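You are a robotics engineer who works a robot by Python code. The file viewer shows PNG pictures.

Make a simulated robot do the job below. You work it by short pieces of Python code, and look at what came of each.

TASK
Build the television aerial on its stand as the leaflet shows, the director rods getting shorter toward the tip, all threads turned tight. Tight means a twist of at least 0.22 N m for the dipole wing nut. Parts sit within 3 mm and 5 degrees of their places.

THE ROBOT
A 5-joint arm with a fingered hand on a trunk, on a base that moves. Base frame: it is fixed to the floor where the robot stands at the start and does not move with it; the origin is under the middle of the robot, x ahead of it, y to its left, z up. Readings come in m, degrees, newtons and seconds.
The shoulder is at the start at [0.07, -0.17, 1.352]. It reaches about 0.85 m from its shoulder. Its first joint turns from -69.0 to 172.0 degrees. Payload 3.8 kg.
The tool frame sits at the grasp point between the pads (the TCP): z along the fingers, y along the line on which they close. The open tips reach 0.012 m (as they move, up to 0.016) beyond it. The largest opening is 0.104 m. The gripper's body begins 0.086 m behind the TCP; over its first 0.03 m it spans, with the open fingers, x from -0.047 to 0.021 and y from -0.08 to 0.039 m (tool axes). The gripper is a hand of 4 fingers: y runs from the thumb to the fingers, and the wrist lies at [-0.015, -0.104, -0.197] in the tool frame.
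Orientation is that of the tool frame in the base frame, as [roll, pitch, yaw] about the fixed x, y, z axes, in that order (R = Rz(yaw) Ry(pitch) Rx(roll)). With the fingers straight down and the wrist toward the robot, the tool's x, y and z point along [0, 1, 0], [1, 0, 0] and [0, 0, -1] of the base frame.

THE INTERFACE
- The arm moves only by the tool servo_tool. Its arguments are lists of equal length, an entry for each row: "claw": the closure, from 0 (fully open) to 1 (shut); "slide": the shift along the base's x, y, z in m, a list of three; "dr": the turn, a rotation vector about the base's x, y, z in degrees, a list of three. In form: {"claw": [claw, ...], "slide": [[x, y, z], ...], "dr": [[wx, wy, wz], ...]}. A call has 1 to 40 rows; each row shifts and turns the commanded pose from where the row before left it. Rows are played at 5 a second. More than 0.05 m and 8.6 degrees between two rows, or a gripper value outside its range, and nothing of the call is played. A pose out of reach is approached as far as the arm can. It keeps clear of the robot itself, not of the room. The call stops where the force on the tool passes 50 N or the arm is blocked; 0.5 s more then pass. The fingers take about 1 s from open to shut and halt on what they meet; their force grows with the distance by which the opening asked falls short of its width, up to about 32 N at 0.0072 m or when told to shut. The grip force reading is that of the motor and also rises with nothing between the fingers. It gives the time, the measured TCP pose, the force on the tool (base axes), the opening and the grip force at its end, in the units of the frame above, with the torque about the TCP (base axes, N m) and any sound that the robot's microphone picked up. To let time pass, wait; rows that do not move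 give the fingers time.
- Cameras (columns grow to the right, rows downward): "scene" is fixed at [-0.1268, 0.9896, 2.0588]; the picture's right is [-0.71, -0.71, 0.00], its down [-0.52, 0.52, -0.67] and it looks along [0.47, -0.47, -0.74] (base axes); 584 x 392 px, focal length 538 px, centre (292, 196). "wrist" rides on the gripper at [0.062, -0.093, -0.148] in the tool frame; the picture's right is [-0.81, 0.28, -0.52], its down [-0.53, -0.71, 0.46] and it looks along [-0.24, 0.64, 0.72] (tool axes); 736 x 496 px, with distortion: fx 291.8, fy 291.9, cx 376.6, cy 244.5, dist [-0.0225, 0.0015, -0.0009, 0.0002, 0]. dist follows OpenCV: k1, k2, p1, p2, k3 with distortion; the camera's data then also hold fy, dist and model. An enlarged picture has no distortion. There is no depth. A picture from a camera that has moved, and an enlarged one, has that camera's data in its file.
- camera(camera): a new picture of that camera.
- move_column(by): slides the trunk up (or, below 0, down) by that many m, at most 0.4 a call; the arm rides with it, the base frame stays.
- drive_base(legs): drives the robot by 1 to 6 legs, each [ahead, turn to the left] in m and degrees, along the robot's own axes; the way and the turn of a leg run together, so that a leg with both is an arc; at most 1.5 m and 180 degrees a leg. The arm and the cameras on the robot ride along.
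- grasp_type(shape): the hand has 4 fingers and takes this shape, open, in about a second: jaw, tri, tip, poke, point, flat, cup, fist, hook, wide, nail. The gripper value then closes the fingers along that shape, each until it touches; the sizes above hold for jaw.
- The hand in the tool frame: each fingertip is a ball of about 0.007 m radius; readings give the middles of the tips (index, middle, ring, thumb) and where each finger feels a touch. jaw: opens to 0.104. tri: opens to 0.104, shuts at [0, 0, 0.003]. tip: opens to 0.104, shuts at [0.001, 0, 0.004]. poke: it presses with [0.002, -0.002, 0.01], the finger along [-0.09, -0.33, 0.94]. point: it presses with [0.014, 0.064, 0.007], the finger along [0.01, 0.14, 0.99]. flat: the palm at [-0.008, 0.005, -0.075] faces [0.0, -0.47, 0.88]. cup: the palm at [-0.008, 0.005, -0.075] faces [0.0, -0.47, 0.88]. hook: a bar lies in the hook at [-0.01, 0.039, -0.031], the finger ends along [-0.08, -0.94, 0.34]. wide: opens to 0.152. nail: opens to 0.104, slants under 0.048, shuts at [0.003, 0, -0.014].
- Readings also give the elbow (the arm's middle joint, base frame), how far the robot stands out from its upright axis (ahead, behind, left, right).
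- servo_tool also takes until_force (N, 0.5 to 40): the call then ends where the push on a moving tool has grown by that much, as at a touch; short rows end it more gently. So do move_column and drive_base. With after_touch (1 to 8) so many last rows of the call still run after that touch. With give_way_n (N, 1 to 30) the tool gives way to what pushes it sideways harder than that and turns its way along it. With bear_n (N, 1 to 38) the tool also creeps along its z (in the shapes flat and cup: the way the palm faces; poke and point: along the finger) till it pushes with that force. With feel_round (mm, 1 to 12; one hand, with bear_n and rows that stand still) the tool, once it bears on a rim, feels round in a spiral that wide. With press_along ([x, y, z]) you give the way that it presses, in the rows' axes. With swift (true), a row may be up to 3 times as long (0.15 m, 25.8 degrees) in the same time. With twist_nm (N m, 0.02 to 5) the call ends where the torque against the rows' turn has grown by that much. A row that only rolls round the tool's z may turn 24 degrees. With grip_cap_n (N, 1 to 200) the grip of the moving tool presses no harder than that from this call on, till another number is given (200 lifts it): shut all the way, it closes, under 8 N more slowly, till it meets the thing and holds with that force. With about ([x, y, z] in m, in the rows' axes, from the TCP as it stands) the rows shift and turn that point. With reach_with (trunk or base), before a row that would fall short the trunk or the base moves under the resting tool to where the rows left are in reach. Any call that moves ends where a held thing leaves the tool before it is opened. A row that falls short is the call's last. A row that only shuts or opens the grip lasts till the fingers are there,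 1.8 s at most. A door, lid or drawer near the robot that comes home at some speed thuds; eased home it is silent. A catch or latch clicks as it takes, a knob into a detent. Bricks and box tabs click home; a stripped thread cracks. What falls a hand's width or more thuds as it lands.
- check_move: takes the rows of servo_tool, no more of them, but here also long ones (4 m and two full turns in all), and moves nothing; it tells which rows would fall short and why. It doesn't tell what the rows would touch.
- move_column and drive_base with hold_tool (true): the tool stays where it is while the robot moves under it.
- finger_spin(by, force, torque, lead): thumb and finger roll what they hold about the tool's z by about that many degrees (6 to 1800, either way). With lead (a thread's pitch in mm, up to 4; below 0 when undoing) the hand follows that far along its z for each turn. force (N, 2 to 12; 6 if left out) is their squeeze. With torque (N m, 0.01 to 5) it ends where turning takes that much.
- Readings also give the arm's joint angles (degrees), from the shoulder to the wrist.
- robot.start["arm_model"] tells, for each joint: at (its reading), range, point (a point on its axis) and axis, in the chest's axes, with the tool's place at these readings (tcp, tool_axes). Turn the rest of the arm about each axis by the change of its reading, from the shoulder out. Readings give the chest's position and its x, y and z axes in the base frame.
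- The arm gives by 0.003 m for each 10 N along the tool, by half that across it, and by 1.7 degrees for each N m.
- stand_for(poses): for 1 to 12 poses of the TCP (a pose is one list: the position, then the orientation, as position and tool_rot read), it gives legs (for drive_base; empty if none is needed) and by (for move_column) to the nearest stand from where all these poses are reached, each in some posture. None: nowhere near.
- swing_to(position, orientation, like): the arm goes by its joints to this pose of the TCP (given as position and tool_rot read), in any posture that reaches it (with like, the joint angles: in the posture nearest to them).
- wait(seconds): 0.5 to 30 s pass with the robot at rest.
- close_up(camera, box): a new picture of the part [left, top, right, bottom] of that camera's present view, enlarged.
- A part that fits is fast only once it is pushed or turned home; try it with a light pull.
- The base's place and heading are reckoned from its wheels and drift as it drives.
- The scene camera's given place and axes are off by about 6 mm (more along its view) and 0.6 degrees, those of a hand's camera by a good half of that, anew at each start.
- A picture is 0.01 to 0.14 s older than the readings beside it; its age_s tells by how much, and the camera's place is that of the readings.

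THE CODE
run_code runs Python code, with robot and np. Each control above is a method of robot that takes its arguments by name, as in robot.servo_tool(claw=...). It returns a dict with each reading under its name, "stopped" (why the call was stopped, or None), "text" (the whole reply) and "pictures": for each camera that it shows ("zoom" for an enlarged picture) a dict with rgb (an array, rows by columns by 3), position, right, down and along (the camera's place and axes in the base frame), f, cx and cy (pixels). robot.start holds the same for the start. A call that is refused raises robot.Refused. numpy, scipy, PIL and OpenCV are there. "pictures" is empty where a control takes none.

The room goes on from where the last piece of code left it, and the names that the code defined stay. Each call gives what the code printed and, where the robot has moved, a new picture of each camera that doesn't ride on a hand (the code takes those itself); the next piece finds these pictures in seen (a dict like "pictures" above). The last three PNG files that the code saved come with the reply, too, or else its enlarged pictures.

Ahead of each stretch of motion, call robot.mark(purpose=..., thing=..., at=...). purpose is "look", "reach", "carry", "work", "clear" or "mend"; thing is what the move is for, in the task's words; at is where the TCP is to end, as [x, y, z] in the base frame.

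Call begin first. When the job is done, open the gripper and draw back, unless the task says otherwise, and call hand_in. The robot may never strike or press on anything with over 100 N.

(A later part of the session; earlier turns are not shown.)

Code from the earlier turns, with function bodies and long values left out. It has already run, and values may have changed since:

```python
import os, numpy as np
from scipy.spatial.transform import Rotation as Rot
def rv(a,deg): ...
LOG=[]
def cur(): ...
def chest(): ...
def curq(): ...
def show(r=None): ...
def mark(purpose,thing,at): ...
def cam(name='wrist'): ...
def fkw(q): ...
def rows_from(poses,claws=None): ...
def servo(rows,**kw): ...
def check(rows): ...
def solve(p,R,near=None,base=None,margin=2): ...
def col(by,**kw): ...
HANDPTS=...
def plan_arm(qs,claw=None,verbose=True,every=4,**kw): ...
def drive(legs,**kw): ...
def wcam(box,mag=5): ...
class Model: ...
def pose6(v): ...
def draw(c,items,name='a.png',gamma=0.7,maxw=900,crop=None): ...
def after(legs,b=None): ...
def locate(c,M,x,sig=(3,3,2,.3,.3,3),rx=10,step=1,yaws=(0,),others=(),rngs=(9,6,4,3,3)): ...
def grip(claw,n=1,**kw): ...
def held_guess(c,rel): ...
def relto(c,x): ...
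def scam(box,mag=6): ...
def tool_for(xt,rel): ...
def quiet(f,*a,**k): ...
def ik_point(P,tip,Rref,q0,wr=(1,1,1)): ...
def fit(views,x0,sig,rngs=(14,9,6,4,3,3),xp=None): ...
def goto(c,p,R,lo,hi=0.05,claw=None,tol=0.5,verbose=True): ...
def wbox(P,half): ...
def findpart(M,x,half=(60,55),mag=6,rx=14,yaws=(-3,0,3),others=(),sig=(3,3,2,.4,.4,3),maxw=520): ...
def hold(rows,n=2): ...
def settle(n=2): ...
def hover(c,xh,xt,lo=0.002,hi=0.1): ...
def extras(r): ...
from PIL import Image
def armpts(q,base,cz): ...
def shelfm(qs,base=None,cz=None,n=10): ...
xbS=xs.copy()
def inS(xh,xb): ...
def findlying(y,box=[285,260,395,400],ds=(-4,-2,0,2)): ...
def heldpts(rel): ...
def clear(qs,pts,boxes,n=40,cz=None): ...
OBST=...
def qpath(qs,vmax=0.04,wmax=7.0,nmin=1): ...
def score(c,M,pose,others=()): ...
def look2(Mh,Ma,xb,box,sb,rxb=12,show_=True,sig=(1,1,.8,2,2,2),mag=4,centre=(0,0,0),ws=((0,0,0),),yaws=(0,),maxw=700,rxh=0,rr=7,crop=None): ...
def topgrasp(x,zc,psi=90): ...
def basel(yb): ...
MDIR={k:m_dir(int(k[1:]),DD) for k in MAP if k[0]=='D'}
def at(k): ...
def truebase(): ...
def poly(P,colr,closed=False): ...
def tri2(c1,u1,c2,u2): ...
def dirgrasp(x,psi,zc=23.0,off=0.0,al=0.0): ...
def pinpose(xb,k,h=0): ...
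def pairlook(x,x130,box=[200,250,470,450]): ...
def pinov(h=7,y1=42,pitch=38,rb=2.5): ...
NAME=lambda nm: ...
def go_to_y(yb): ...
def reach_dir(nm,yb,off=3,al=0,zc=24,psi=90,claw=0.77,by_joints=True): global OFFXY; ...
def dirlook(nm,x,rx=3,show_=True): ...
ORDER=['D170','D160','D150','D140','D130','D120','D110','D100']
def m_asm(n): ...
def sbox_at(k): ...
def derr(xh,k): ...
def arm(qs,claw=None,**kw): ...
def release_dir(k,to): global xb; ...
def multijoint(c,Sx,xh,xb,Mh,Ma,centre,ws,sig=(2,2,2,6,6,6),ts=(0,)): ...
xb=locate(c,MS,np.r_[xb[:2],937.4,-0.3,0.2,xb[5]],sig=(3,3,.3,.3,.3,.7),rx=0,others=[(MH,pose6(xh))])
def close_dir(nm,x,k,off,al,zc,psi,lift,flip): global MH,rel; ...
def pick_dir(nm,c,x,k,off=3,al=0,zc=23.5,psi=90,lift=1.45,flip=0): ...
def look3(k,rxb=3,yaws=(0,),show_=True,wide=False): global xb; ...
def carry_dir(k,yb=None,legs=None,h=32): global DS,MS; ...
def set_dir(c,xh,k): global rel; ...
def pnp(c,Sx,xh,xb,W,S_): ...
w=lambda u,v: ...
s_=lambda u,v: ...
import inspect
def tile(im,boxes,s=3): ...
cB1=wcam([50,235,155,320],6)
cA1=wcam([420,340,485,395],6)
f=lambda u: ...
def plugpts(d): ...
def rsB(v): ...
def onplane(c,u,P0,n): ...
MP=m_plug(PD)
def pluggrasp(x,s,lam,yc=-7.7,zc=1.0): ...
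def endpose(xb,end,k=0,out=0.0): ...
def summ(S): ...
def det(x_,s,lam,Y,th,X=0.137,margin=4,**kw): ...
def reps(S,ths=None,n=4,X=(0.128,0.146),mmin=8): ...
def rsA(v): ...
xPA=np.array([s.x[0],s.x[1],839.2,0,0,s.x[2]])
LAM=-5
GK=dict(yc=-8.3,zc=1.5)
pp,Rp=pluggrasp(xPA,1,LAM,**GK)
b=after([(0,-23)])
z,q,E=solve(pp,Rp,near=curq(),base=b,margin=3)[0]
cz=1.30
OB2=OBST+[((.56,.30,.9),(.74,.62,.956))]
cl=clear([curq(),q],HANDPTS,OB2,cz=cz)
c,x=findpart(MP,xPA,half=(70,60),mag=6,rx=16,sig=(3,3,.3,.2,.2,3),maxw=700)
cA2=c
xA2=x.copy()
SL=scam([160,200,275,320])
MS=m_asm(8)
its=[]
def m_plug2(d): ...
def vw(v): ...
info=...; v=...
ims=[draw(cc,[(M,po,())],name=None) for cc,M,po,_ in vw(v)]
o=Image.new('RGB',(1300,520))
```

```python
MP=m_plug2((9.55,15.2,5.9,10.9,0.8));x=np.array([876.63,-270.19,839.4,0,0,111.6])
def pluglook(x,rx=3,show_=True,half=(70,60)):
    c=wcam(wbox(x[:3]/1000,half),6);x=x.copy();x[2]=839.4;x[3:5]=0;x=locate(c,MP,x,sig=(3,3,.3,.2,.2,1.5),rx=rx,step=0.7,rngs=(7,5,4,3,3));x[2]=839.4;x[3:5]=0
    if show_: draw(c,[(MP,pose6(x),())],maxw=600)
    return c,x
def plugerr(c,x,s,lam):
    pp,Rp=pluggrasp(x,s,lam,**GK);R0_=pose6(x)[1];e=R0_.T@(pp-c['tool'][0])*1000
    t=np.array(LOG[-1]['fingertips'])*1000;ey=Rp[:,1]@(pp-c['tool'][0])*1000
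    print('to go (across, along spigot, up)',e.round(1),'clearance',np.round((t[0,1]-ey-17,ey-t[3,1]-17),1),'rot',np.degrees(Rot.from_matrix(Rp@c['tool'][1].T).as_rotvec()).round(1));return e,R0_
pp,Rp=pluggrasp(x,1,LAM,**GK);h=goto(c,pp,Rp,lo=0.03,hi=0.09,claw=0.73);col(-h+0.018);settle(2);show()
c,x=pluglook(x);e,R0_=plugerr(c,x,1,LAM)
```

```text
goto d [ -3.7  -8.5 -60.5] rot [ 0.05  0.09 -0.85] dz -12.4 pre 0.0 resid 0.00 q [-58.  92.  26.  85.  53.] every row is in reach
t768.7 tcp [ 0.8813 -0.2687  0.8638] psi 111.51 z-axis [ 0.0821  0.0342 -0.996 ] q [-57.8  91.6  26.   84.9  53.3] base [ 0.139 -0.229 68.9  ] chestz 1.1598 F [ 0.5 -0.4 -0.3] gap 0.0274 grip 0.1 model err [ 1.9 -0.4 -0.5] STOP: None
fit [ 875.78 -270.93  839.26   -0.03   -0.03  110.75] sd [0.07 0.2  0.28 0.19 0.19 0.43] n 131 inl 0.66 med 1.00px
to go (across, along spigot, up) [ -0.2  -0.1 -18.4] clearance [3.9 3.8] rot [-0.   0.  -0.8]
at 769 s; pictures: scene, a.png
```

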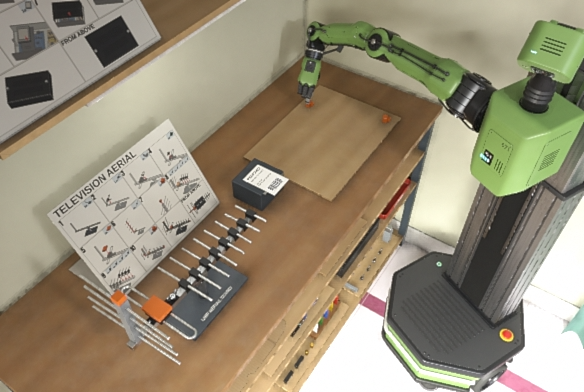

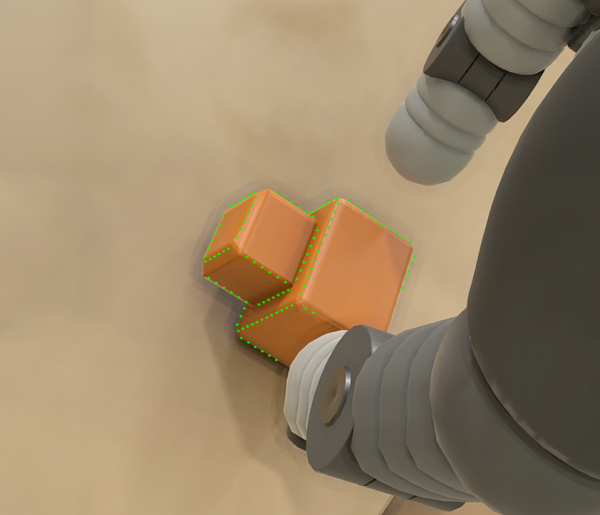

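```python
r=col(e[2]/1000,until_force=3);show();extras(r);x[5]=111.5
c,x=pluglook(x,rx=2,show_=False);e,R0_=plugerr(c,x,1,LAM);assert abs(e[2])<2.2
x[5]=0.5*(x[5]+111.6);rel=relto(c,x);rel0=rel;cP0=c;xP0=x.copy();MH=MP
r=grip(1.0,2,grip_cap_n=10);extras(r);show();print(LOG[-1]['fingertips'])
assert sum(t is not None for t in LOG[-1].get('touch',[]))>=2 and LOG[-1]['finger_gap']>0.012
c=wcam([270,240,400,360],6);xg=held_guess(c,rel);xh=locate(c,MP,xg,sig=(1,1,.3,1,2,2),rx=2,step=.5);print((xh-xg).round(2));draw(c,[(MP,pose6(xh),())],maxw=700)
```

```text
t770.4 tcp [ 0.8827 -0.2684  0.8463] psi 111.50 z-axis [ 0.0843  0.0332 -0.9959] q [-57.8  91.6  26.2  84.6  53.3] base [ 0.139 -0.229 68.9  ] chestz 1.1431 F [-0.3 -0.  -0.5] gap 0.0274 grip 0.1 model err [-0.3  1.  -0.6] STOP: None
['ft_torque: [0.03, -0.04, 0.01]']
fit [ 875.45 -269.68  839.34   -0.03   -0.02  110.43] sd [0.07 0.21 0.27 0.19 0.19 0.43] n 126 inl 0.79 med 0.84px
to go (across, along spigot, up) [-0.7  0.5 -1.2] clearance [4.4 3.3] rot [-0.   0.1 -1.1]
['mean force: [0.02, -0.02, 0.23]', 'ft_torque: [0.01, 0.02, -0.03]', 'touch: [[-0.0002, 0.0109, 0.0038], -, -, [0.0008, -0.0091, 0.0031]]', "joints allow a turn about the tool's z of: [0.0, 0.0]"]
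t771.9 tcp [ 0.8822 -0.2693  0.845 ] psi 111.50 z-axis [ 0.0843  0.0332 -0.9959] q [-57.8  91.5  26.2  84.6  53.2] base [ 0.139 -0.229 68.9  ] chestz 1.1431 F [ 0.7 -0.7  1.3] gap 0.0169 grip 9.8 model err [-0.1  1.1  0. ] STOP: None
[[0.0, 0.0155, 0.0037], [-0.0073, -0.0024, -0.0528], [-0.0249, -0.0073, -0.061], [0.0005, -0.0137, 0.0031]]
fit [ 875.85 -269.34  838.7    -0.39    0.61  111.35] sd [0.07 0.23 0.27 0.49 0.99 0.45] n 114 inl 0.81 med 0.63px
[ 0.66  2.11  0.05 -0.46  0.58  0.37]
at 772 s; pictures: scene, a.png
```

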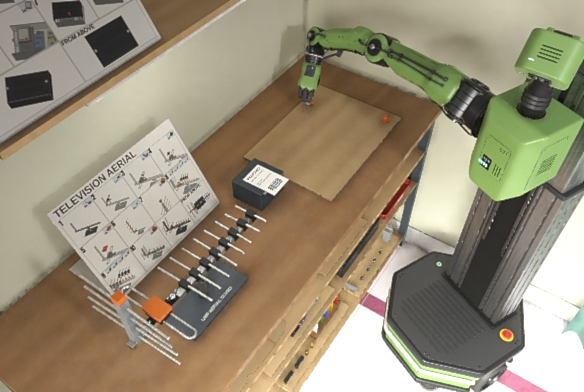

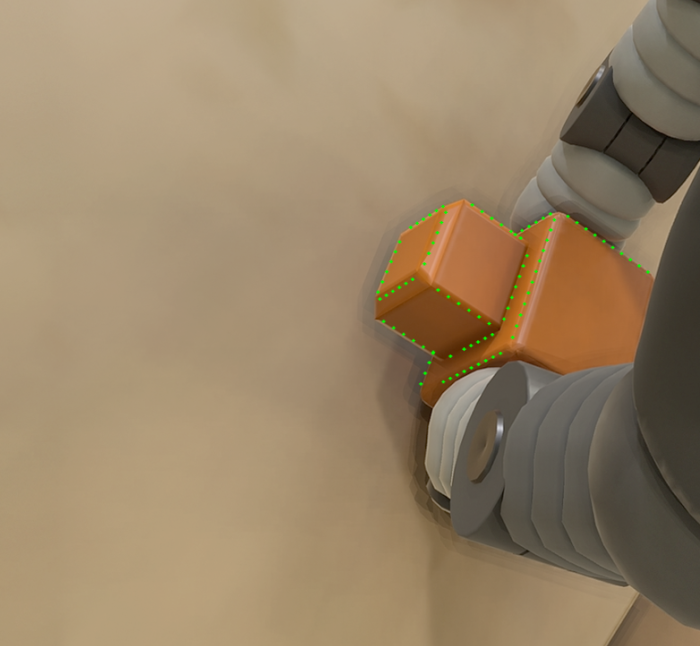

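```python
rel=relto(c,xh);cP1=c;xP1=xh.copy()
print('head centre in tool',((rel[0]+rel[1]@[0,-0.0077,0])*1000).round(2),'before closing',((rel0[0]+rel0[1]@[0,-0.0077,0])*1000).round(2));print(rel[1].round(3))
b=after([(0,22.5),(0.085,0)]);print(b)
pt,Rt=tool_for(endpose(xb,'tip',out=22),rel);z,q,E=solve(pt,Rt,near=curq(),base=b,margin=3)[0];print(z,q.round(0),pt)
for cz in(1.30,1.35,1.42):
    b1=after([(0,22.5)])
    print(cz,'shelf at th69',shelfm([curq(),q],cz=cz),'at 91',shelfm([curq(),q],base=b1,cz=cz))
for s_ in np.linspace(0,1,9):
    qq=curq()+(q-curq())*s_;p,R,W,E_=armpts(qq,after([]),1.42);print(round(s_,2),p.round(2),R[:,2].round(2),W.round(2),E_.round(2))
```

```text
head centre in tool [-0.05  1.16  6.22] before closing [ 1.34 -0.61  6.2 ]
[[-0.002  0.997 -0.081]
 [ 1.     0.003  0.01 ]
 [ 0.011 -0.08  -0.997]]
[ 0.1374 -0.1429 91.3542]
1.4184097471577934 [  4.  38.  85. -90.  83.] [0.6456 0.2741 0.9348]
1.3 shelf at th69 0.12 at 91 0.124
1.35 shelf at th69 0.081 at 91 0.085
1.42 shelf at th69 0.026 at 91 0.031
0.0 [ 0.88 -0.27  1.12] [ 0.08  0.03 -1.  ] [ 0.92 -0.37  1.32] [ 0.65 -0.33  1.4 ]
0.12 [ 0.92 -0.26  1.07] [ 0.23  0.05 -0.97] [ 0.9  -0.38  1.26] [ 0.64 -0.35  1.38]
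0.25 [ 0.94 -0.25  1.02] [ 0.33  0.04 -0.94] [ 0.87 -0.37  1.2 ] [ 0.62 -0.37  1.34]
0.38 [ 0.95 -0.24  0.98] [ 0.37 -0.   -0.93] [ 0.84 -0.33  1.15] [ 0.61 -0.37  1.32]
0.5 [ 0.95 -0.21  0.95] [ 0.37 -0.05 -0.93] [ 0.81 -0.28  1.11] [ 0.6  -0.37  1.28]
0.62 [ 0.92 -0.18  0.92] [ 0.32 -0.08 -0.94] [ 0.78 -0.22  1.08] [ 0.58 -0.36  1.24]
0.75 [ 0.89 -0.14  0.91] [ 0.23 -0.1  -0.97] [ 0.74 -0.14  1.08] [ 0.57 -0.33  1.21]
0.88 [ 0.83 -0.09  0.91] [ 0.12 -0.1  -0.99] [ 0.71 -0.07  1.1 ] [ 0.55 -0.3   1.18]
1.0 [ 0.77 -0.04  0.94] [-0.02 -0.08 -1.  ] [ 0.67 -0.    1.13] [ 0.53 -0.25  1.16]
at 772 s; pictures: none, as the robot has not moved
```

```python
qT=q.copy();zT=z;q0=curq();cz=1.355;best=[]
for a in(0.45,0.6):
  for d1 in(0,-8,-16):
    for d2 in(0,8,16):
      for d4 in(0,12,24):
        for d6 in(-15,0):
          v=q0+(qT-q0)*a+[d1,d2,d4,d6,0];Q=np.array([q0+(v-q0)*s_ for s_ in np.linspace(0,1,7)]+[v+(qT-v)*s_ for s_ in np.linspace(0,1,7)])
          A_=[armpts(qq,after([]),cz) for qq in Q];zm=min(a_[0][2] for a_ in A_);sm=min((0.985-(P[2]-1.3)*1.25-P[0])*0.625 for a_ in A_ for P in a_[2:4]);xm=max(a_[0][0] for a_ in A_)
          if zm>0.868 and sm>0.074: best.append((abs(d1)+d2+d4+abs(d6)*.5,zm,sm,xm,v))
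best.sort(key=lambda t:t[0])
for t in best[:6]:
    rows,ns,Q=plan_arm([t[4],qT],verbose=False,every=3,vmax=0.035,wmax=7.5);print(np.round(t[:4],3),t[4].round(0),len(rows['claw']) if isinstance(rows,dict) else len(rows),ns)
```

```text
[16.     0.871  0.077  1.034] [-30.  83.  53.   6.  66.] 25 0
[16.     0.871  0.077  1.027] [-21.  75.  61. -20.  71.] 25 0
[20.     0.87   0.077  0.941] [-30.  75.  65.   6.  66.] 22 0
[20.     0.871  0.077  0.945] [-21.  67.  73. -20.  71.] 22 0
[23.5    0.871  0.077  1.063] [-30.  83.  53.  -9.  66.] 27 0
[23.5    0.871  0.077  1.043] [-21.  75.  61. -35.  71.] 27 0
at 772 s; pictures: scene
```

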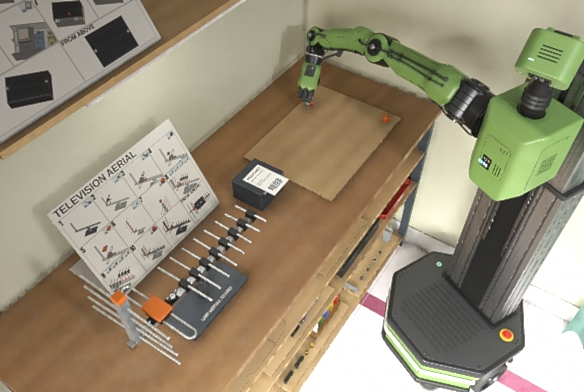

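```python
mark('carry','end plug for the tip',tool_for(endpose(xb,'tip'),rel)[0])
r=col(1.355-chest()[0][2]);assert r['stopped'] is None
arm([best[2][4],qT]);show()
col(1.455-chest()[0][2]);drive([(0,22.5),(0.09,0)]);settle(2);show()
cw=cam('wrist');Image.fromarray(cw['rgb']).save('w.png')
```

```text
t779.6 tcp [ 0.7675 -0.0375  0.8656] psi -18.55 z-axis [-0.0162 -0.081  -0.9966] q [  4.   38.   84.9 -90.3  82.7] base [ 0.139 -0.229 68.9  ] chestz 1.3516 F [ 0.4 -0.9  0.1] gap 0.0176 grip 10.6 model err [ 0.6 -1.3  1.1] STOP: None
t784.6 tcp [0.6395 0.2803 0.9684] psi 4.85 z-axis [ 0.0174 -0.0825 -0.9964] q [  4.1  38.   84.9 -90.3  82.5] base [ 0.133 -0.148 92.   ] chestz 1.4536 F [ 0.3 -0.5 -0.1] gap 0.0158 grip 9.9 model err [-0.4  0.4  0.5] STOP: None
at 785 s; pictures: scene, w.png
```

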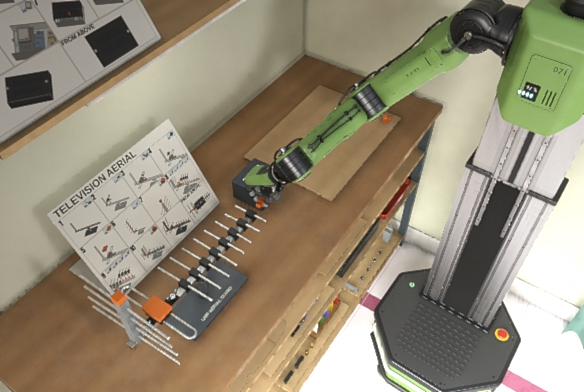

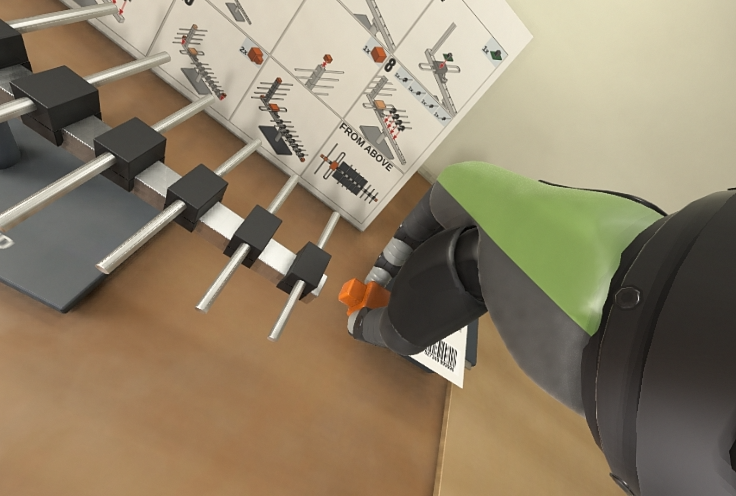

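```python
DYAW=[0.7,0.3,0,-0.5,0.6,-0.9,3.3,2.9]
def m_full():
    M=m_asm(8);E2=[]
    for a,b,t in M.E:
        m=(a+b)/2;k=int(round((-42-m[1])/38))
        if 0<=k<8 and abs(m[1]+42+38*k)<9.2 and abs(a[1]-b[1])<19 and m[2]>-11.5 and not(abs(abs(a[0])-8.65)<.01):
            o=np.array([0,-42-38*k,0]);R_=rv([0,0,1],DYAW[k]);a=R_@(a-o)+o;b=R_@(b-o)+o
        E2.append((a,b,t))
    M.E=E2;return M
MS=m_full()
def perr(xh,end):
    """plug against its seat: across, along the push (negative: still out), up; at the shoulder and the spigot's end"""
    Pe,Re=pose6(endpose(xb,end));P_,R_=pose6(xh);a=Re.T@(P_-Pe)*1000;t=Re.T@(P_+R_@[0,0.0109,0]-Pe)*1000
    return a,t,np.degrees(Rot.from_matrix(Re.T@R_).as_rotvec())
def lookP(end,box,sb,rxb=3,show_=True,yaws=(0,),rxh=1.5):
    global xb
    c=wcam(box,6);xg=held_guess(c,rel)
    xh=quiet(locate,c,MP,xg,sig=(.5,.5,.5,2,2,2),rx=rxh,step=.5,rngs=(7,5,4,3,3))
    xb=locate(c,MS,np.r_[xb[:2],937.6,0,0.2,xb[5]],sig=(3,3,.7,.3,.3,.7),rx=rxb,step=1.5 if rxb>6 else 1,yaws=yaws,others=[(MP,pose6(xh))],rngs=(12,9,7,5,4,3,3))
    a,t,w=perr(xh,end);print('vs guess',(xh-xg).round(1),'| shoulder',a.round(2),'end',t.round(2),'rot',w.round(1))
    if show_:
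        draw(c,[(MS,pose6(xb),[(MP,pose6(xh))]),(MP,pose6(xh),[(MS,pose6(xb))])],maxw=1000)
        if sb is not None: Sx=scam(sb);draw(Sx,[(MS,pose6(xbS),[(MP,inS(xh,xb))]),(MP,inS(xh,xb),[(MS,pose6(xbS))])],name='b.png')
    return c,xh
TB=[130,130,400,350];TS=[225,180,295,240]
c,xh=lookP('tip',TB,TS,rxb=15,yaws=(-1,0,1))
```

```text
fit [624.62 629.99 938.     0.2   -0.15   3.88] sd [0.22 0.03 0.34 0.08 0.11 0.05] n 664 inl 0.79 med 0.71px
vs guess [-1.   0.3  0.1  1.2 -1.3  1.8] | shoulder [ -7.22 -17.41  34.67] end [-7.71 -6.52 34.86] rot [ 1.  -1.2  2.6]
at 785 s; pictures: a.png, b.png
```

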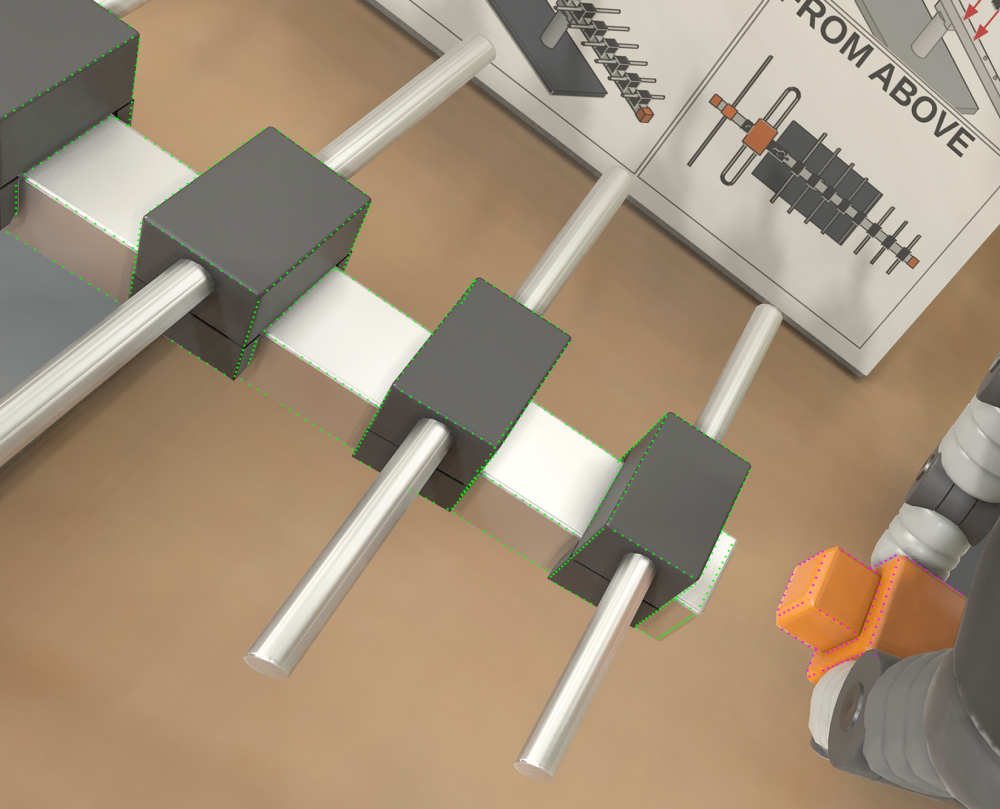

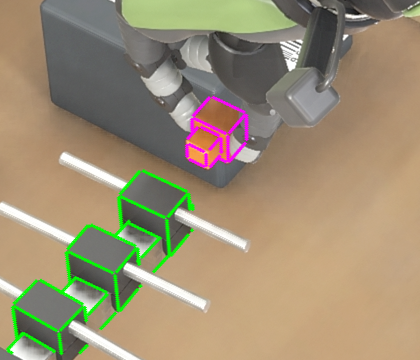

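```python
xg=held_guess(c,rel);xh[3:]=0.6*xh[3:]+0.4*xg[3:];rel=relto(c,xh)
hover(c,xh,endpose(xb,'tip',out=15));show()
TB=[150,140,400,350];c,xh=lookP('tip',TB,TS,rxb=4)
```

```text
goto d [  7.    3.1 -34.6] rot [-0.46  0.64 -1.82] dz -6.8 pre 0.0 resid 0.00 q [  6.  38.  81. -89.  82.] every row is in reach
t786.6 tcp [0.6476 0.2813 0.9337] psi 2.89 z-axis [ 0.0029 -0.0923 -0.9957] q [  6.1  37.5  80.8 -89.4  82.5] base [ 0.133 -0.148 92.   ] chestz 1.4269 F [-0.8 -0.1 -0.6] gap 0.0169 grip 9.3 model err [-1.4 -0.4  1. ] STOP: None
fit [625.77 630.82 937.73  -0.14  -0.22   3.68] sd [0.28 0.03 0.38 0.08 0.1  0.06] n 516 inl 0.81 med 0.70px
vs guess [ 0.5  0.4  0.1 -1.4 -0.1 -1.2] | shoulder [  1.   -15.44   0.22] end [ 1.18 -4.54  0.03] rot [-1.  -0.1 -1. ]
at 787 s; pictures: scene, a.png, b.png
```

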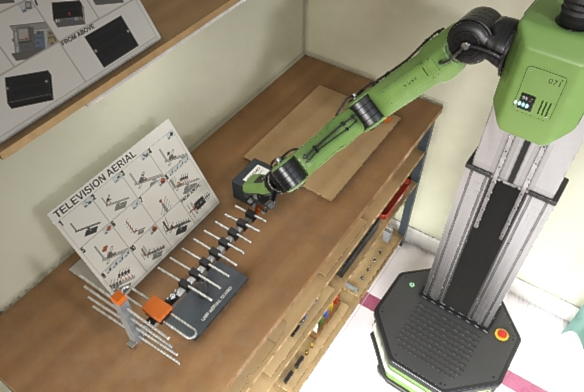

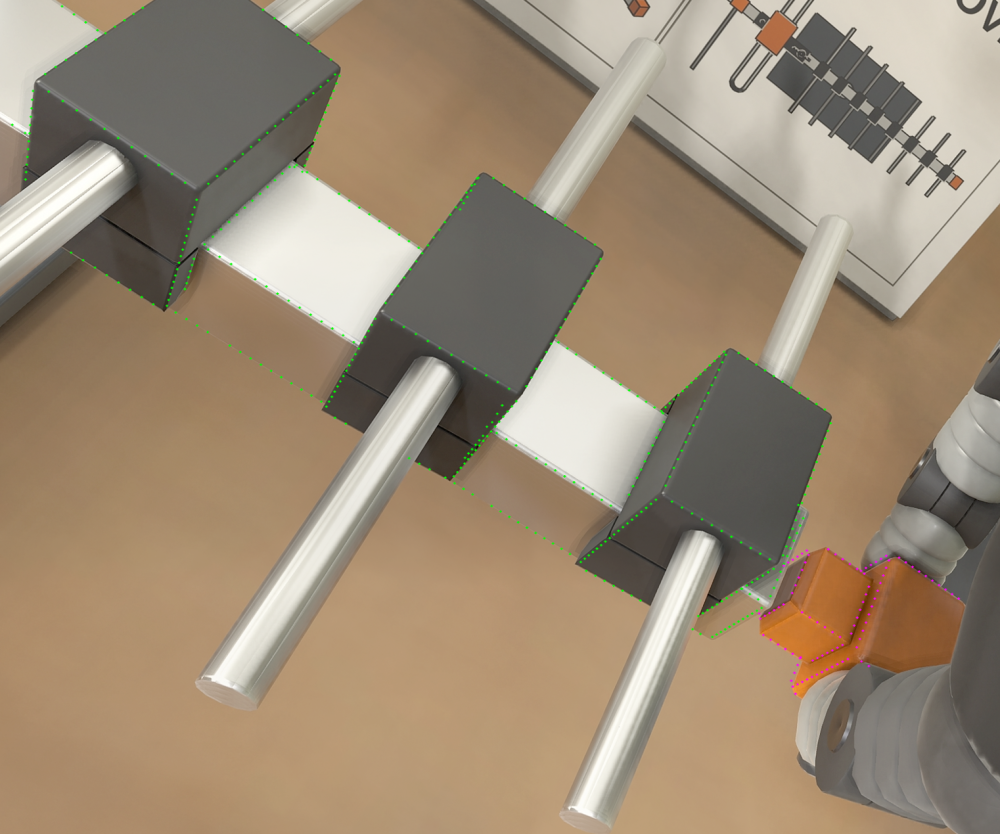

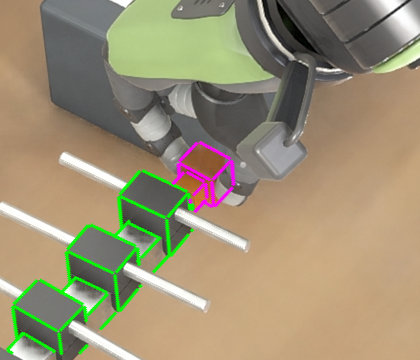

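```python
def pushP(end,ways,nh=0,**kw):
    """ways: offsets (across, along, up) in mm from where the plug stands, in its seat's axes"""
    Re=pose6(endpose(xb,end))[1];p0,R0=fkw(curq());tip=rel[0]+rel[1]@[0,0.005,0]
    Q=[curq()]
    for w_ in ways: Q.append(ik_point(p0+R0@tip+Re@np.array(w_,float)/1000,tip,R0,Q[-1],wr=(1,1,1)))
    print('orientation drift',np.degrees(Rot.from_matrix(Re.T@fkw(Q[-1])[1]@R0.T@Re).as_rotvec()).round(1),'tip lands',(Re.T@(fkw(Q[-1])[0]+fkw(Q[-1])[1]@tip-p0-R0@tip)*1000).round(1))
    rows=rows_from([fkw(x) for x in Q])
    if nh: rows=hold(rows,nh)
    return rows
rel=relto(c,xh);rows=pushP('tip',[(-1.0,2,0),(-1.0,4.2,0),(-1.0,6.4,0),(-1.0,8.6,0)]);print(rows,check(rows))
```

```text
orientation drift [0.3 0.7 0.1] tip lands [-1.   8.6  0. ]
{'claw': [1.0, 1.0, 1.0, 1.0], 'slide': [[-0.0014351381000136528, 0.001687273239909669, -2.253684912256748e-05], [-0.0005213147510175419, 0.00212960855916817, -1.710875171734294e-05], [-0.0005211421080228413, 0.0021295145717768835, -1.749067193834719e-05], [-0.0005209735200681181, 0.00212942220431778, -1.7872194875145908e-05]], 'dr': [[0.02517060996171198, 0.21272408803454876, 0.032422680098175165], [0.02219568211294417, 0.17577702201403178, 0.02759639916819571], [0.023497550457734745, 0.17612601342979128, 0.028373296338876308], [0.024795978762447685, 0.17646138423509786, 0.02914422627970301]]} every row is in reach
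at 787 s; pictures: scene
```

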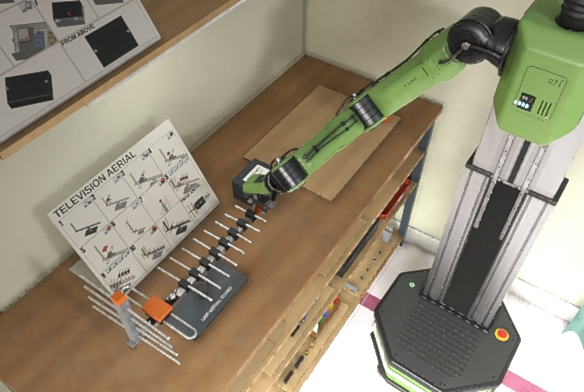

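```python
mark('work','end plug for the tip',tool_for(endpose(xb,'tip'),rel)[0])
r=servo(rows,until_force=3);show();extras(r)
c,xh=lookP('tip',TB,TS,rxb=4)
```

```text
t788.2 tcp [0.6456 0.2881 0.9341] psi 2.94 z-axis [-0.0075 -0.0894 -0.996 ] q [  7.6  37.   79.3 -89.   81.7] base [ 0.133 -0.148 92.   ] chestz 1.4257 F [ 1.4 -1.3  0.1] gap 0.0168 grip 9.9 model err [ 1.1 -0.2 -0.9] STOP: stopped in row 4: the force on the tool changed by as much as was asked; the commanded pose now lies on the row's line, as far along as the tool got
['ft_torque: [-0.01, -0.02, -0.05]', 'touch: [[0.0002, 0.0102, 0.0035], -, -, [0.0002, -0.01, 0.0024]]', "joints allow a turn about the tool's z of: [0.0, 0.0]"]
fit [625.42 629.96 937.32   0.1   -0.17   3.78] sd [0.28 0.03 0.4  0.08 0.09 0.06] n 576 inl 0.75 med 0.75px
vs guess [-0.6 -0.4  0.1 -1.2  0.9 -1.6] | shoulder [-0.25 -9.66  0.47] end [0.27 1.22 0.02] rot [-2.4  1.5 -2.8]
at 788 s; pictures: scene, a.png, b.png
```

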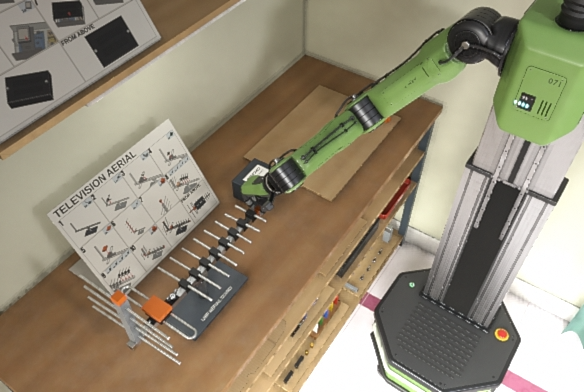

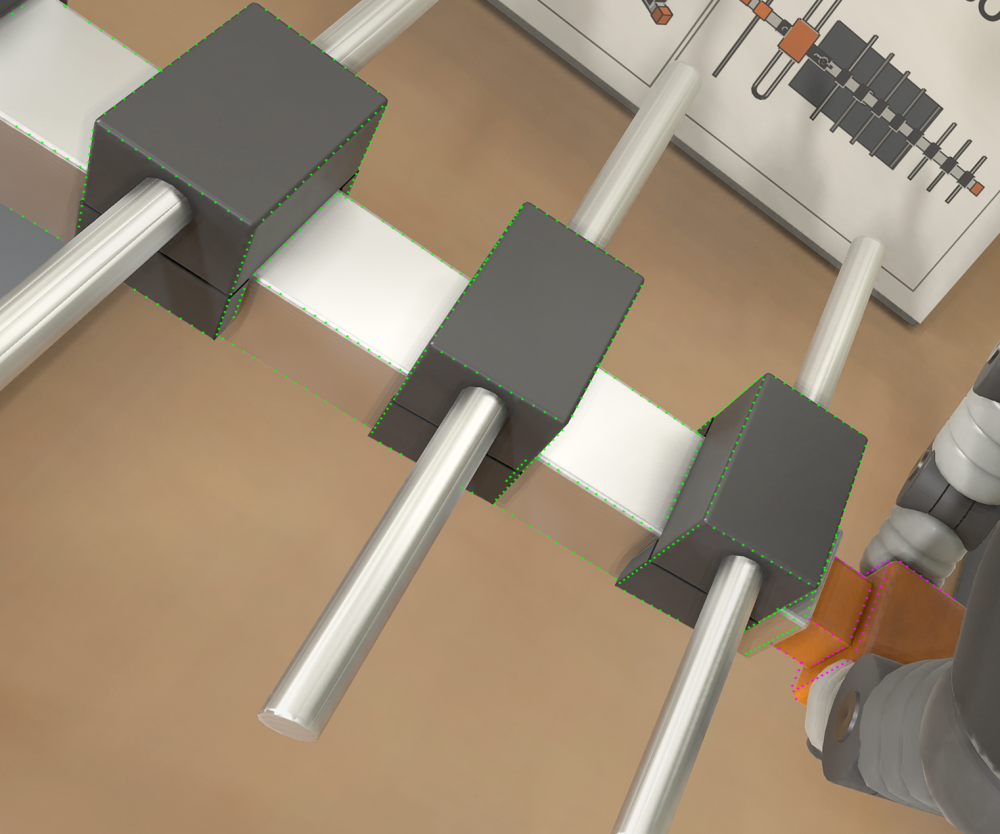

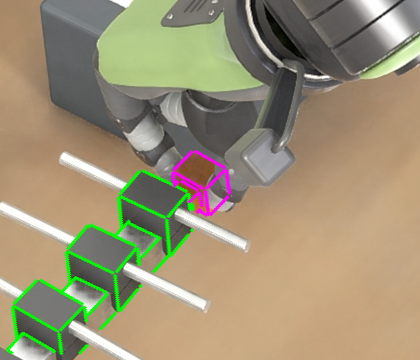

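```python
rel=relto(c,xh);rows=pushP('tip',[(0.9,0.6,0),(0.9,2.4,0),(0.9,4.2,0),(0.9,6.0,0)])
r=servo(rows,until_force=4);show();extras(r)
c,xh=lookP('tip',TB,TS,rxb=4)
```

```text
orientation drift [0.2 0.4 0.1] tip lands [0.9 6.  0. ]
t789.7 tcp [0.6476 0.2904 0.9352] psi 2.71 z-axis [-0.0131 -0.0896 -0.9959] q [  8.2  36.9  78.6 -88.9  81.4] base [ 0.133 -0.148 92.   ] chestz 1.4257 F [ 0.8 -3.6  0.5] gap 0.0166 grip 10.3 model err [-0.2 -0.6 -1.6] STOP: stopped in row 4: the force on the tool changed by as much as was asked; the commanded pose now lies on the row's line, as far along as the tool got
['ft_torque: [-0.02, 0.0, -0.03]', 'touch: [[-0.0009, 0.0102, 0.0028], -, -, [-0.0003, -0.0104, 0.0017]]', "joints allow a turn about the tool's z of: [0.0, 0.0]"]
fit [625.72 630.65 937.44   0.18  -0.22   3.85] sd [0.26 0.03 0.38 0.08 0.09 0.06] n 580 inl 0.80 med 0.72px
vs guess [-0.5 -0.4  0.2 -0.9 -0.1  0.5] | shoulder [-0.13 -8.23  0.85] end [0.32 2.64 0.21] rot [-3.4  1.6 -2.4]
at 790 s; pictures: scene, a.png, b.png
```

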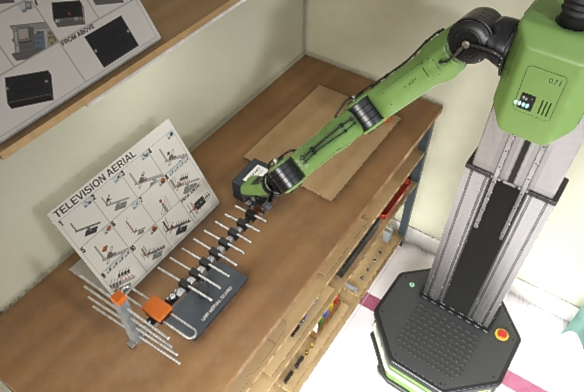

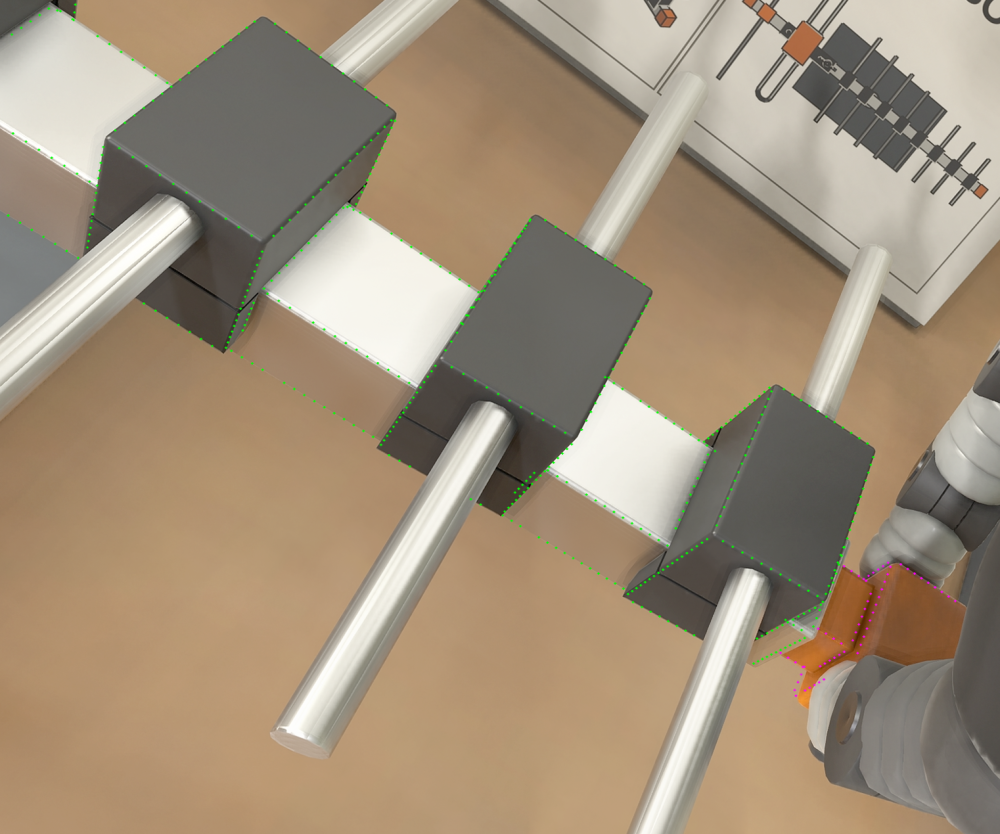

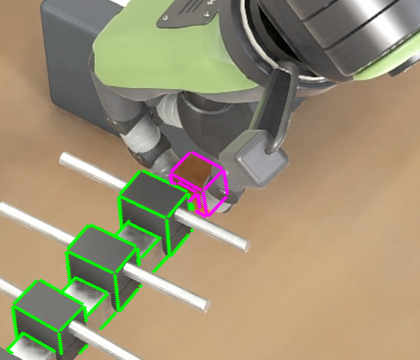

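```python
rel=relto(c,xh);rows=pushP('tip',[(0.7,0.3+1.6*i,-0.9) for i in range(7)])
r=servo(rows,until_force=4.5,grip_cap_n=13);show();extras(r)
c,xh=lookP('tip',TB,TS,rxb=4)
```

```text
orientation drift [0.3 0.8 0.1] tip lands [ 0.7  9.9 -0.9]
t791.3 tcp [0.6474 0.2925 0.9337] psi 3.02 z-axis [-0.0109 -0.0896 -0.9959] q [  8.5  36.8  78.1 -88.5  81.1] base [ 0.133 -0.148 92.   ] chestz 1.4262 F [ 2.1 -3.4  1.7] gap 0.0154 grip 13.3 model err [-0.6 -1.5 -0.4] STOP: stopped in row 6: the force on the tool changed by as much as was asked; the commanded pose now lies on the row's line, as far along as the tool got
['ft_torque: [0.0, -0.04, -0.02]', 'touch: [[0.0009, 0.0106, 0.0024], -, -, [0.0003, -0.0099, 0.0028]]', "joints allow a turn about the tool's z of: [0.0, 0.0]"]
fit [626.91 629.85 937.2   -0.15  -0.21   3.68] sd [0.24 0.02 0.35 0.08 0.09 0.05] n 593 inl 0.79 med 0.72px
vs guess [ 0.2 -0.1  0.1 -0.  -0.2 -1.3] | shoulder [ 0.32 -6.38 -0.33] end [ 0.93  4.49 -0.91] rot [-3.   1.5 -3.3]
at 791 s; pictures: scene, a.png, b.png
```

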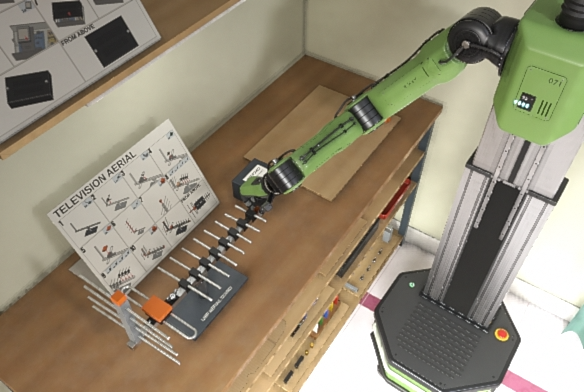

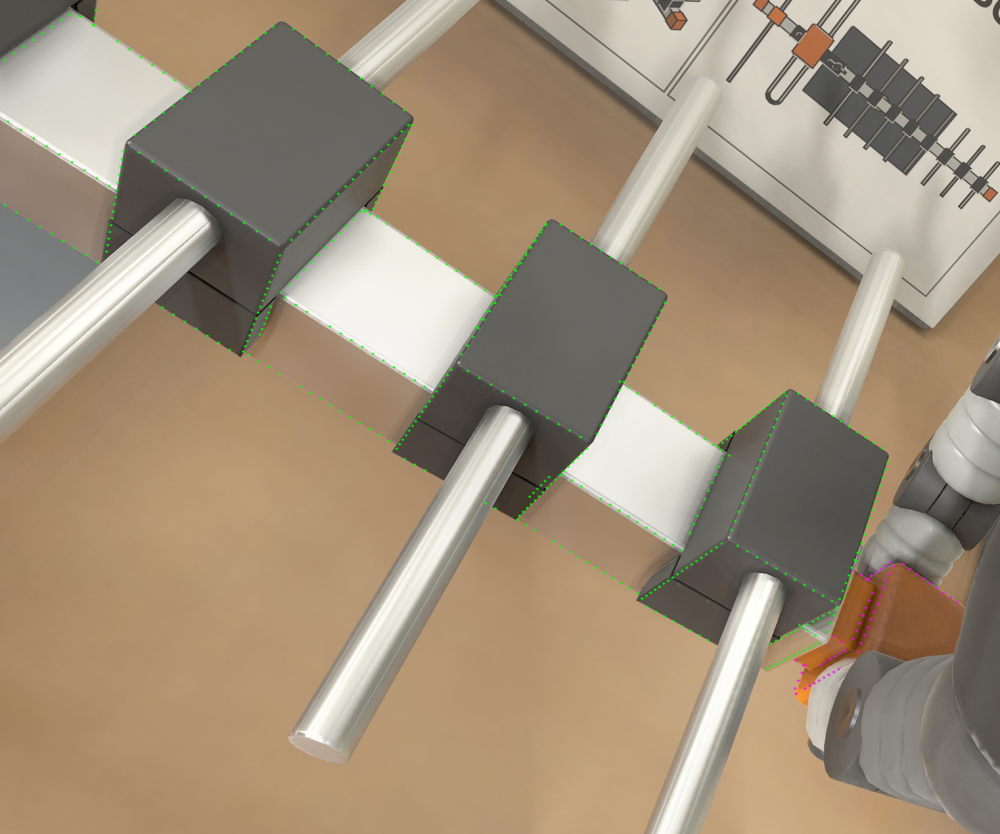

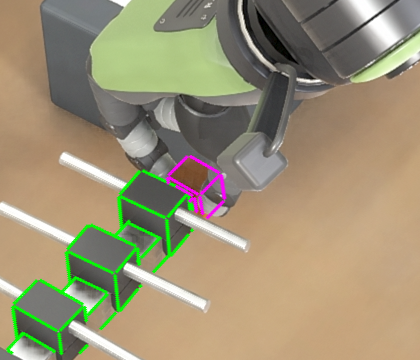

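```python
rel=relto(c,xh);rows=pushP('tip',[(1.1,0.2,0.6)],nh=3)
r=servo(rows);show();extras(r)
c,xh=lookP('tip',TB,TS,rxb=4,show_=False)
c2=wcam([310,255,400,335],6);draw(c2,[(MS,pose6(xb),[(MP,pose6(xh))])],gamma=0.55,name='a.png')
im=Image.open('a.png');im.resize((im.size[0]*2,im.size[1]*2),Image.BICUBIC).save('a.png')
```

```text
orientation drift [-0.  -0.1 -0. ] tip lands [1.1 0.2 0.6]
t792.2 tcp [0.6478 0.2927 0.9337] psi 2.99 z-axis [-0.016  -0.0916 -0.9957] q [  8.8  36.8  77.7 -88.4  80.9] base [ 0.133 -0.148 92.   ] chestz 1.4262 F [ 0.1 -4.8  2.5] gap 0.0153 grip 12.7 model err [-0.3 -1.1  0.1] STOP: None
['mean force: [0.94, -5.35, 1.29]', 'ft_torque: [0.01, -0.01, 0.01]', 'touch: [[0.0009, 0.0101, 0.0035], -, -, [-0.0007, -0.0109, 0.0025]]', "joints allow a turn about the tool's z of: [0.0, 0.0]"]
fit [624.77 630.22 937.23   0.03  -0.04   3.96] sd [0.26 0.03 0.39 0.08 0.09 0.06] n 592 inl 0.75 med 0.76px
vs guess [-0.5 -0.2  0.1 -0.2  0.   0.6] | shoulder [ 0.02 -6.54  0.2 ] end [ 0.55  4.33 -0.49] rot [-3.6  1.6 -2.8]
at 792 s; pictures: scene, a.png
```

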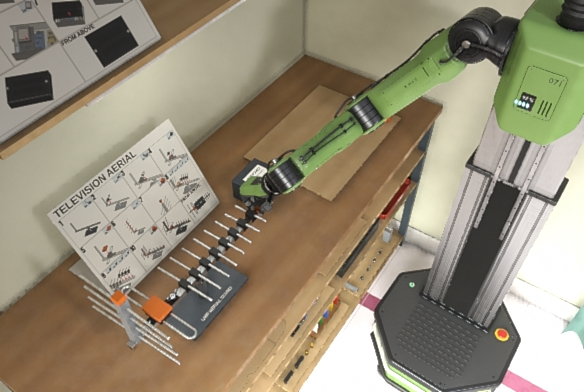

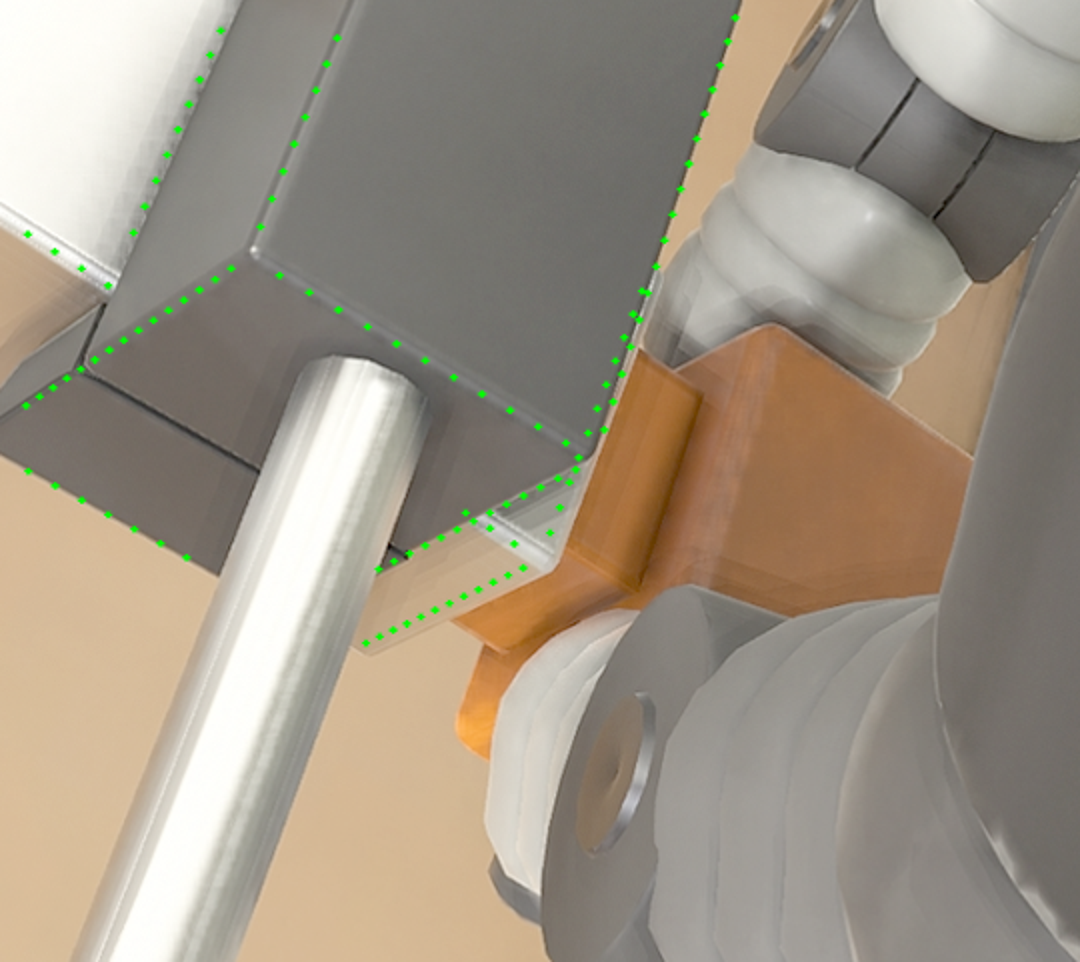

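```python
rel=relto(c,xh);rows=pushP('tip',[(0.1,1.4*i,0.3) for i in range(9)])
r=servo(rows,until_force=8,grip_cap_n=20);show();extras(r)
c,xh=lookP('tip',TB,TS,rxb=4,show_=False)
def zoomP(box,gamma=0.55):
    c2=wcam(box,6);draw(c2,[(MS,pose6(xb),[(MP,pose6(xh))])],gamma=gamma,name='a.png');im=Image.open('a.png');im.resize((int(im.size[0]*1.6),int(im.size[1]*1.6)),Image.BICUBIC).save('a.png')
zoomP([310,255,400,335]);Sx=scam(TS);draw(Sx,[(MS,pose6(xbS),[(MP,inS(xh,xb))])],name='b.png')
```

```text
orientation drift [0.4 0.8 0.2] tip lands [ 0.1 11.2  0.3]
t794.2 tcp [0.6462 0.2949 0.9347] psi 3.10 z-axis [-0.0161 -0.0864 -0.9961] q [  9.4  36.6  77.1 -88.2  80.4] base [ 0.133 -0.148 92.   ] chestz 1.4270 F [ 1.6 -7.4  1.8] gap 0.013 grip 19.7 model err [ 0.4  0.4 -0.1] STOP: stopped in row 8: the force on the tool changed by as much as was asked; the commanded pose now lies on the row's line, as far along as the tool got
['ft_torque: [0.0, -0.02, 0.01]', 'touch: [[0.0004, 0.0101, 0.0039], -, -, [0.0, -0.0098, 0.0025]]', "joints allow a turn about the tool's z of: [0.0, 0.0]"]
fit [624.21 630.24 937.34   0.1   -0.03   3.89] sd [0.25 0.03 0.39 0.08 0.09 0.05] n 598 inl 0.79 med 0.77px
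vs guess [-0.5  0.7 -0.   0.3  0.   1.2] | shoulder [-0.51 -2.7   0.27] end [-0.26  8.18 -0.36] rot [-3.3  1.8 -1.4]
at 794 s; pictures: scene, a.png, b.png
```

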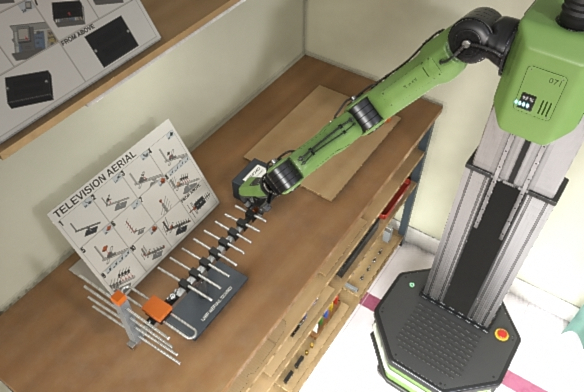

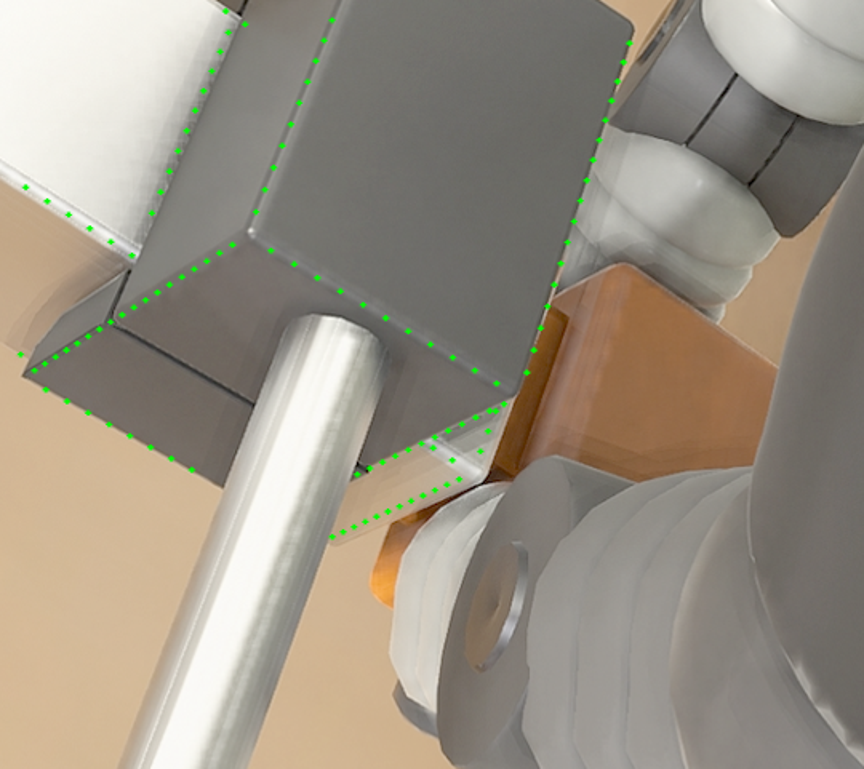

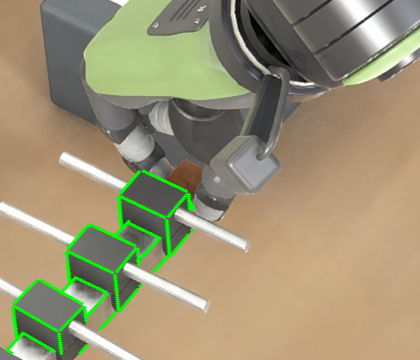

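```python
rel=relto(c,xh);rows=pushP('tip',[(0.3,1.2*(i+1),0.4) for i in range(8)])
r=servo(rows,until_force=9);show();extras(r)
c,xh=lookP('tip',TB,TS,rxb=4,show_=False)
zoomP([310,255,400,335]);Sx=scam(TS);draw(Sx,[(MS,pose6(xbS),[(MP,inS(xh,xb))])],name='b.png')
```

```text
orientation drift [0.3 0.7 0.1] tip lands [0.3 9.6 0.4]
t796.6 tcp [0.6467 0.2973 0.9343] psi 3.22 z-axis [-0.0274 -0.0976 -0.9948] q [ 10.6  36.3  75.6 -88.2  79.5] base [ 0.133 -0.148 92.   ] chestz 1.4269 F [ 0.4 -7.2  4.2] gap 0.0131 grip 20.2 model err [-0.   0.2 -0.2] STOP: stopped in row 8: the force on the tool changed by as much as was asked; the commanded pose now lies on the row's line, as far along as the tool got
['ft_torque: [-0.01, 0.0, 0.08]', 'touch: [[0.0002, 0.0087, 0.003], -, -, [0.0002, -0.0108, 0.0016]]', "joints allow a turn about the tool's z of: [0.0, 0.0]", 'heard: snap']
fit [625.72 629.24 937.76   0.02  -0.07   3.82] sd [0.22 0.03 0.36 0.08 0.09 0.05] n 607 inl 0.79 med 0.75px
vs guess [ 0.1 -1.7  0.2 -0.1  0.1 -0.1] | shoulder [-0.24 -1.34  0.32] end [ 0.02  9.54 -0.38] rot [-3.7  2.5 -1.5]
at 797 s; pictures: scene, a.png, b.png
```

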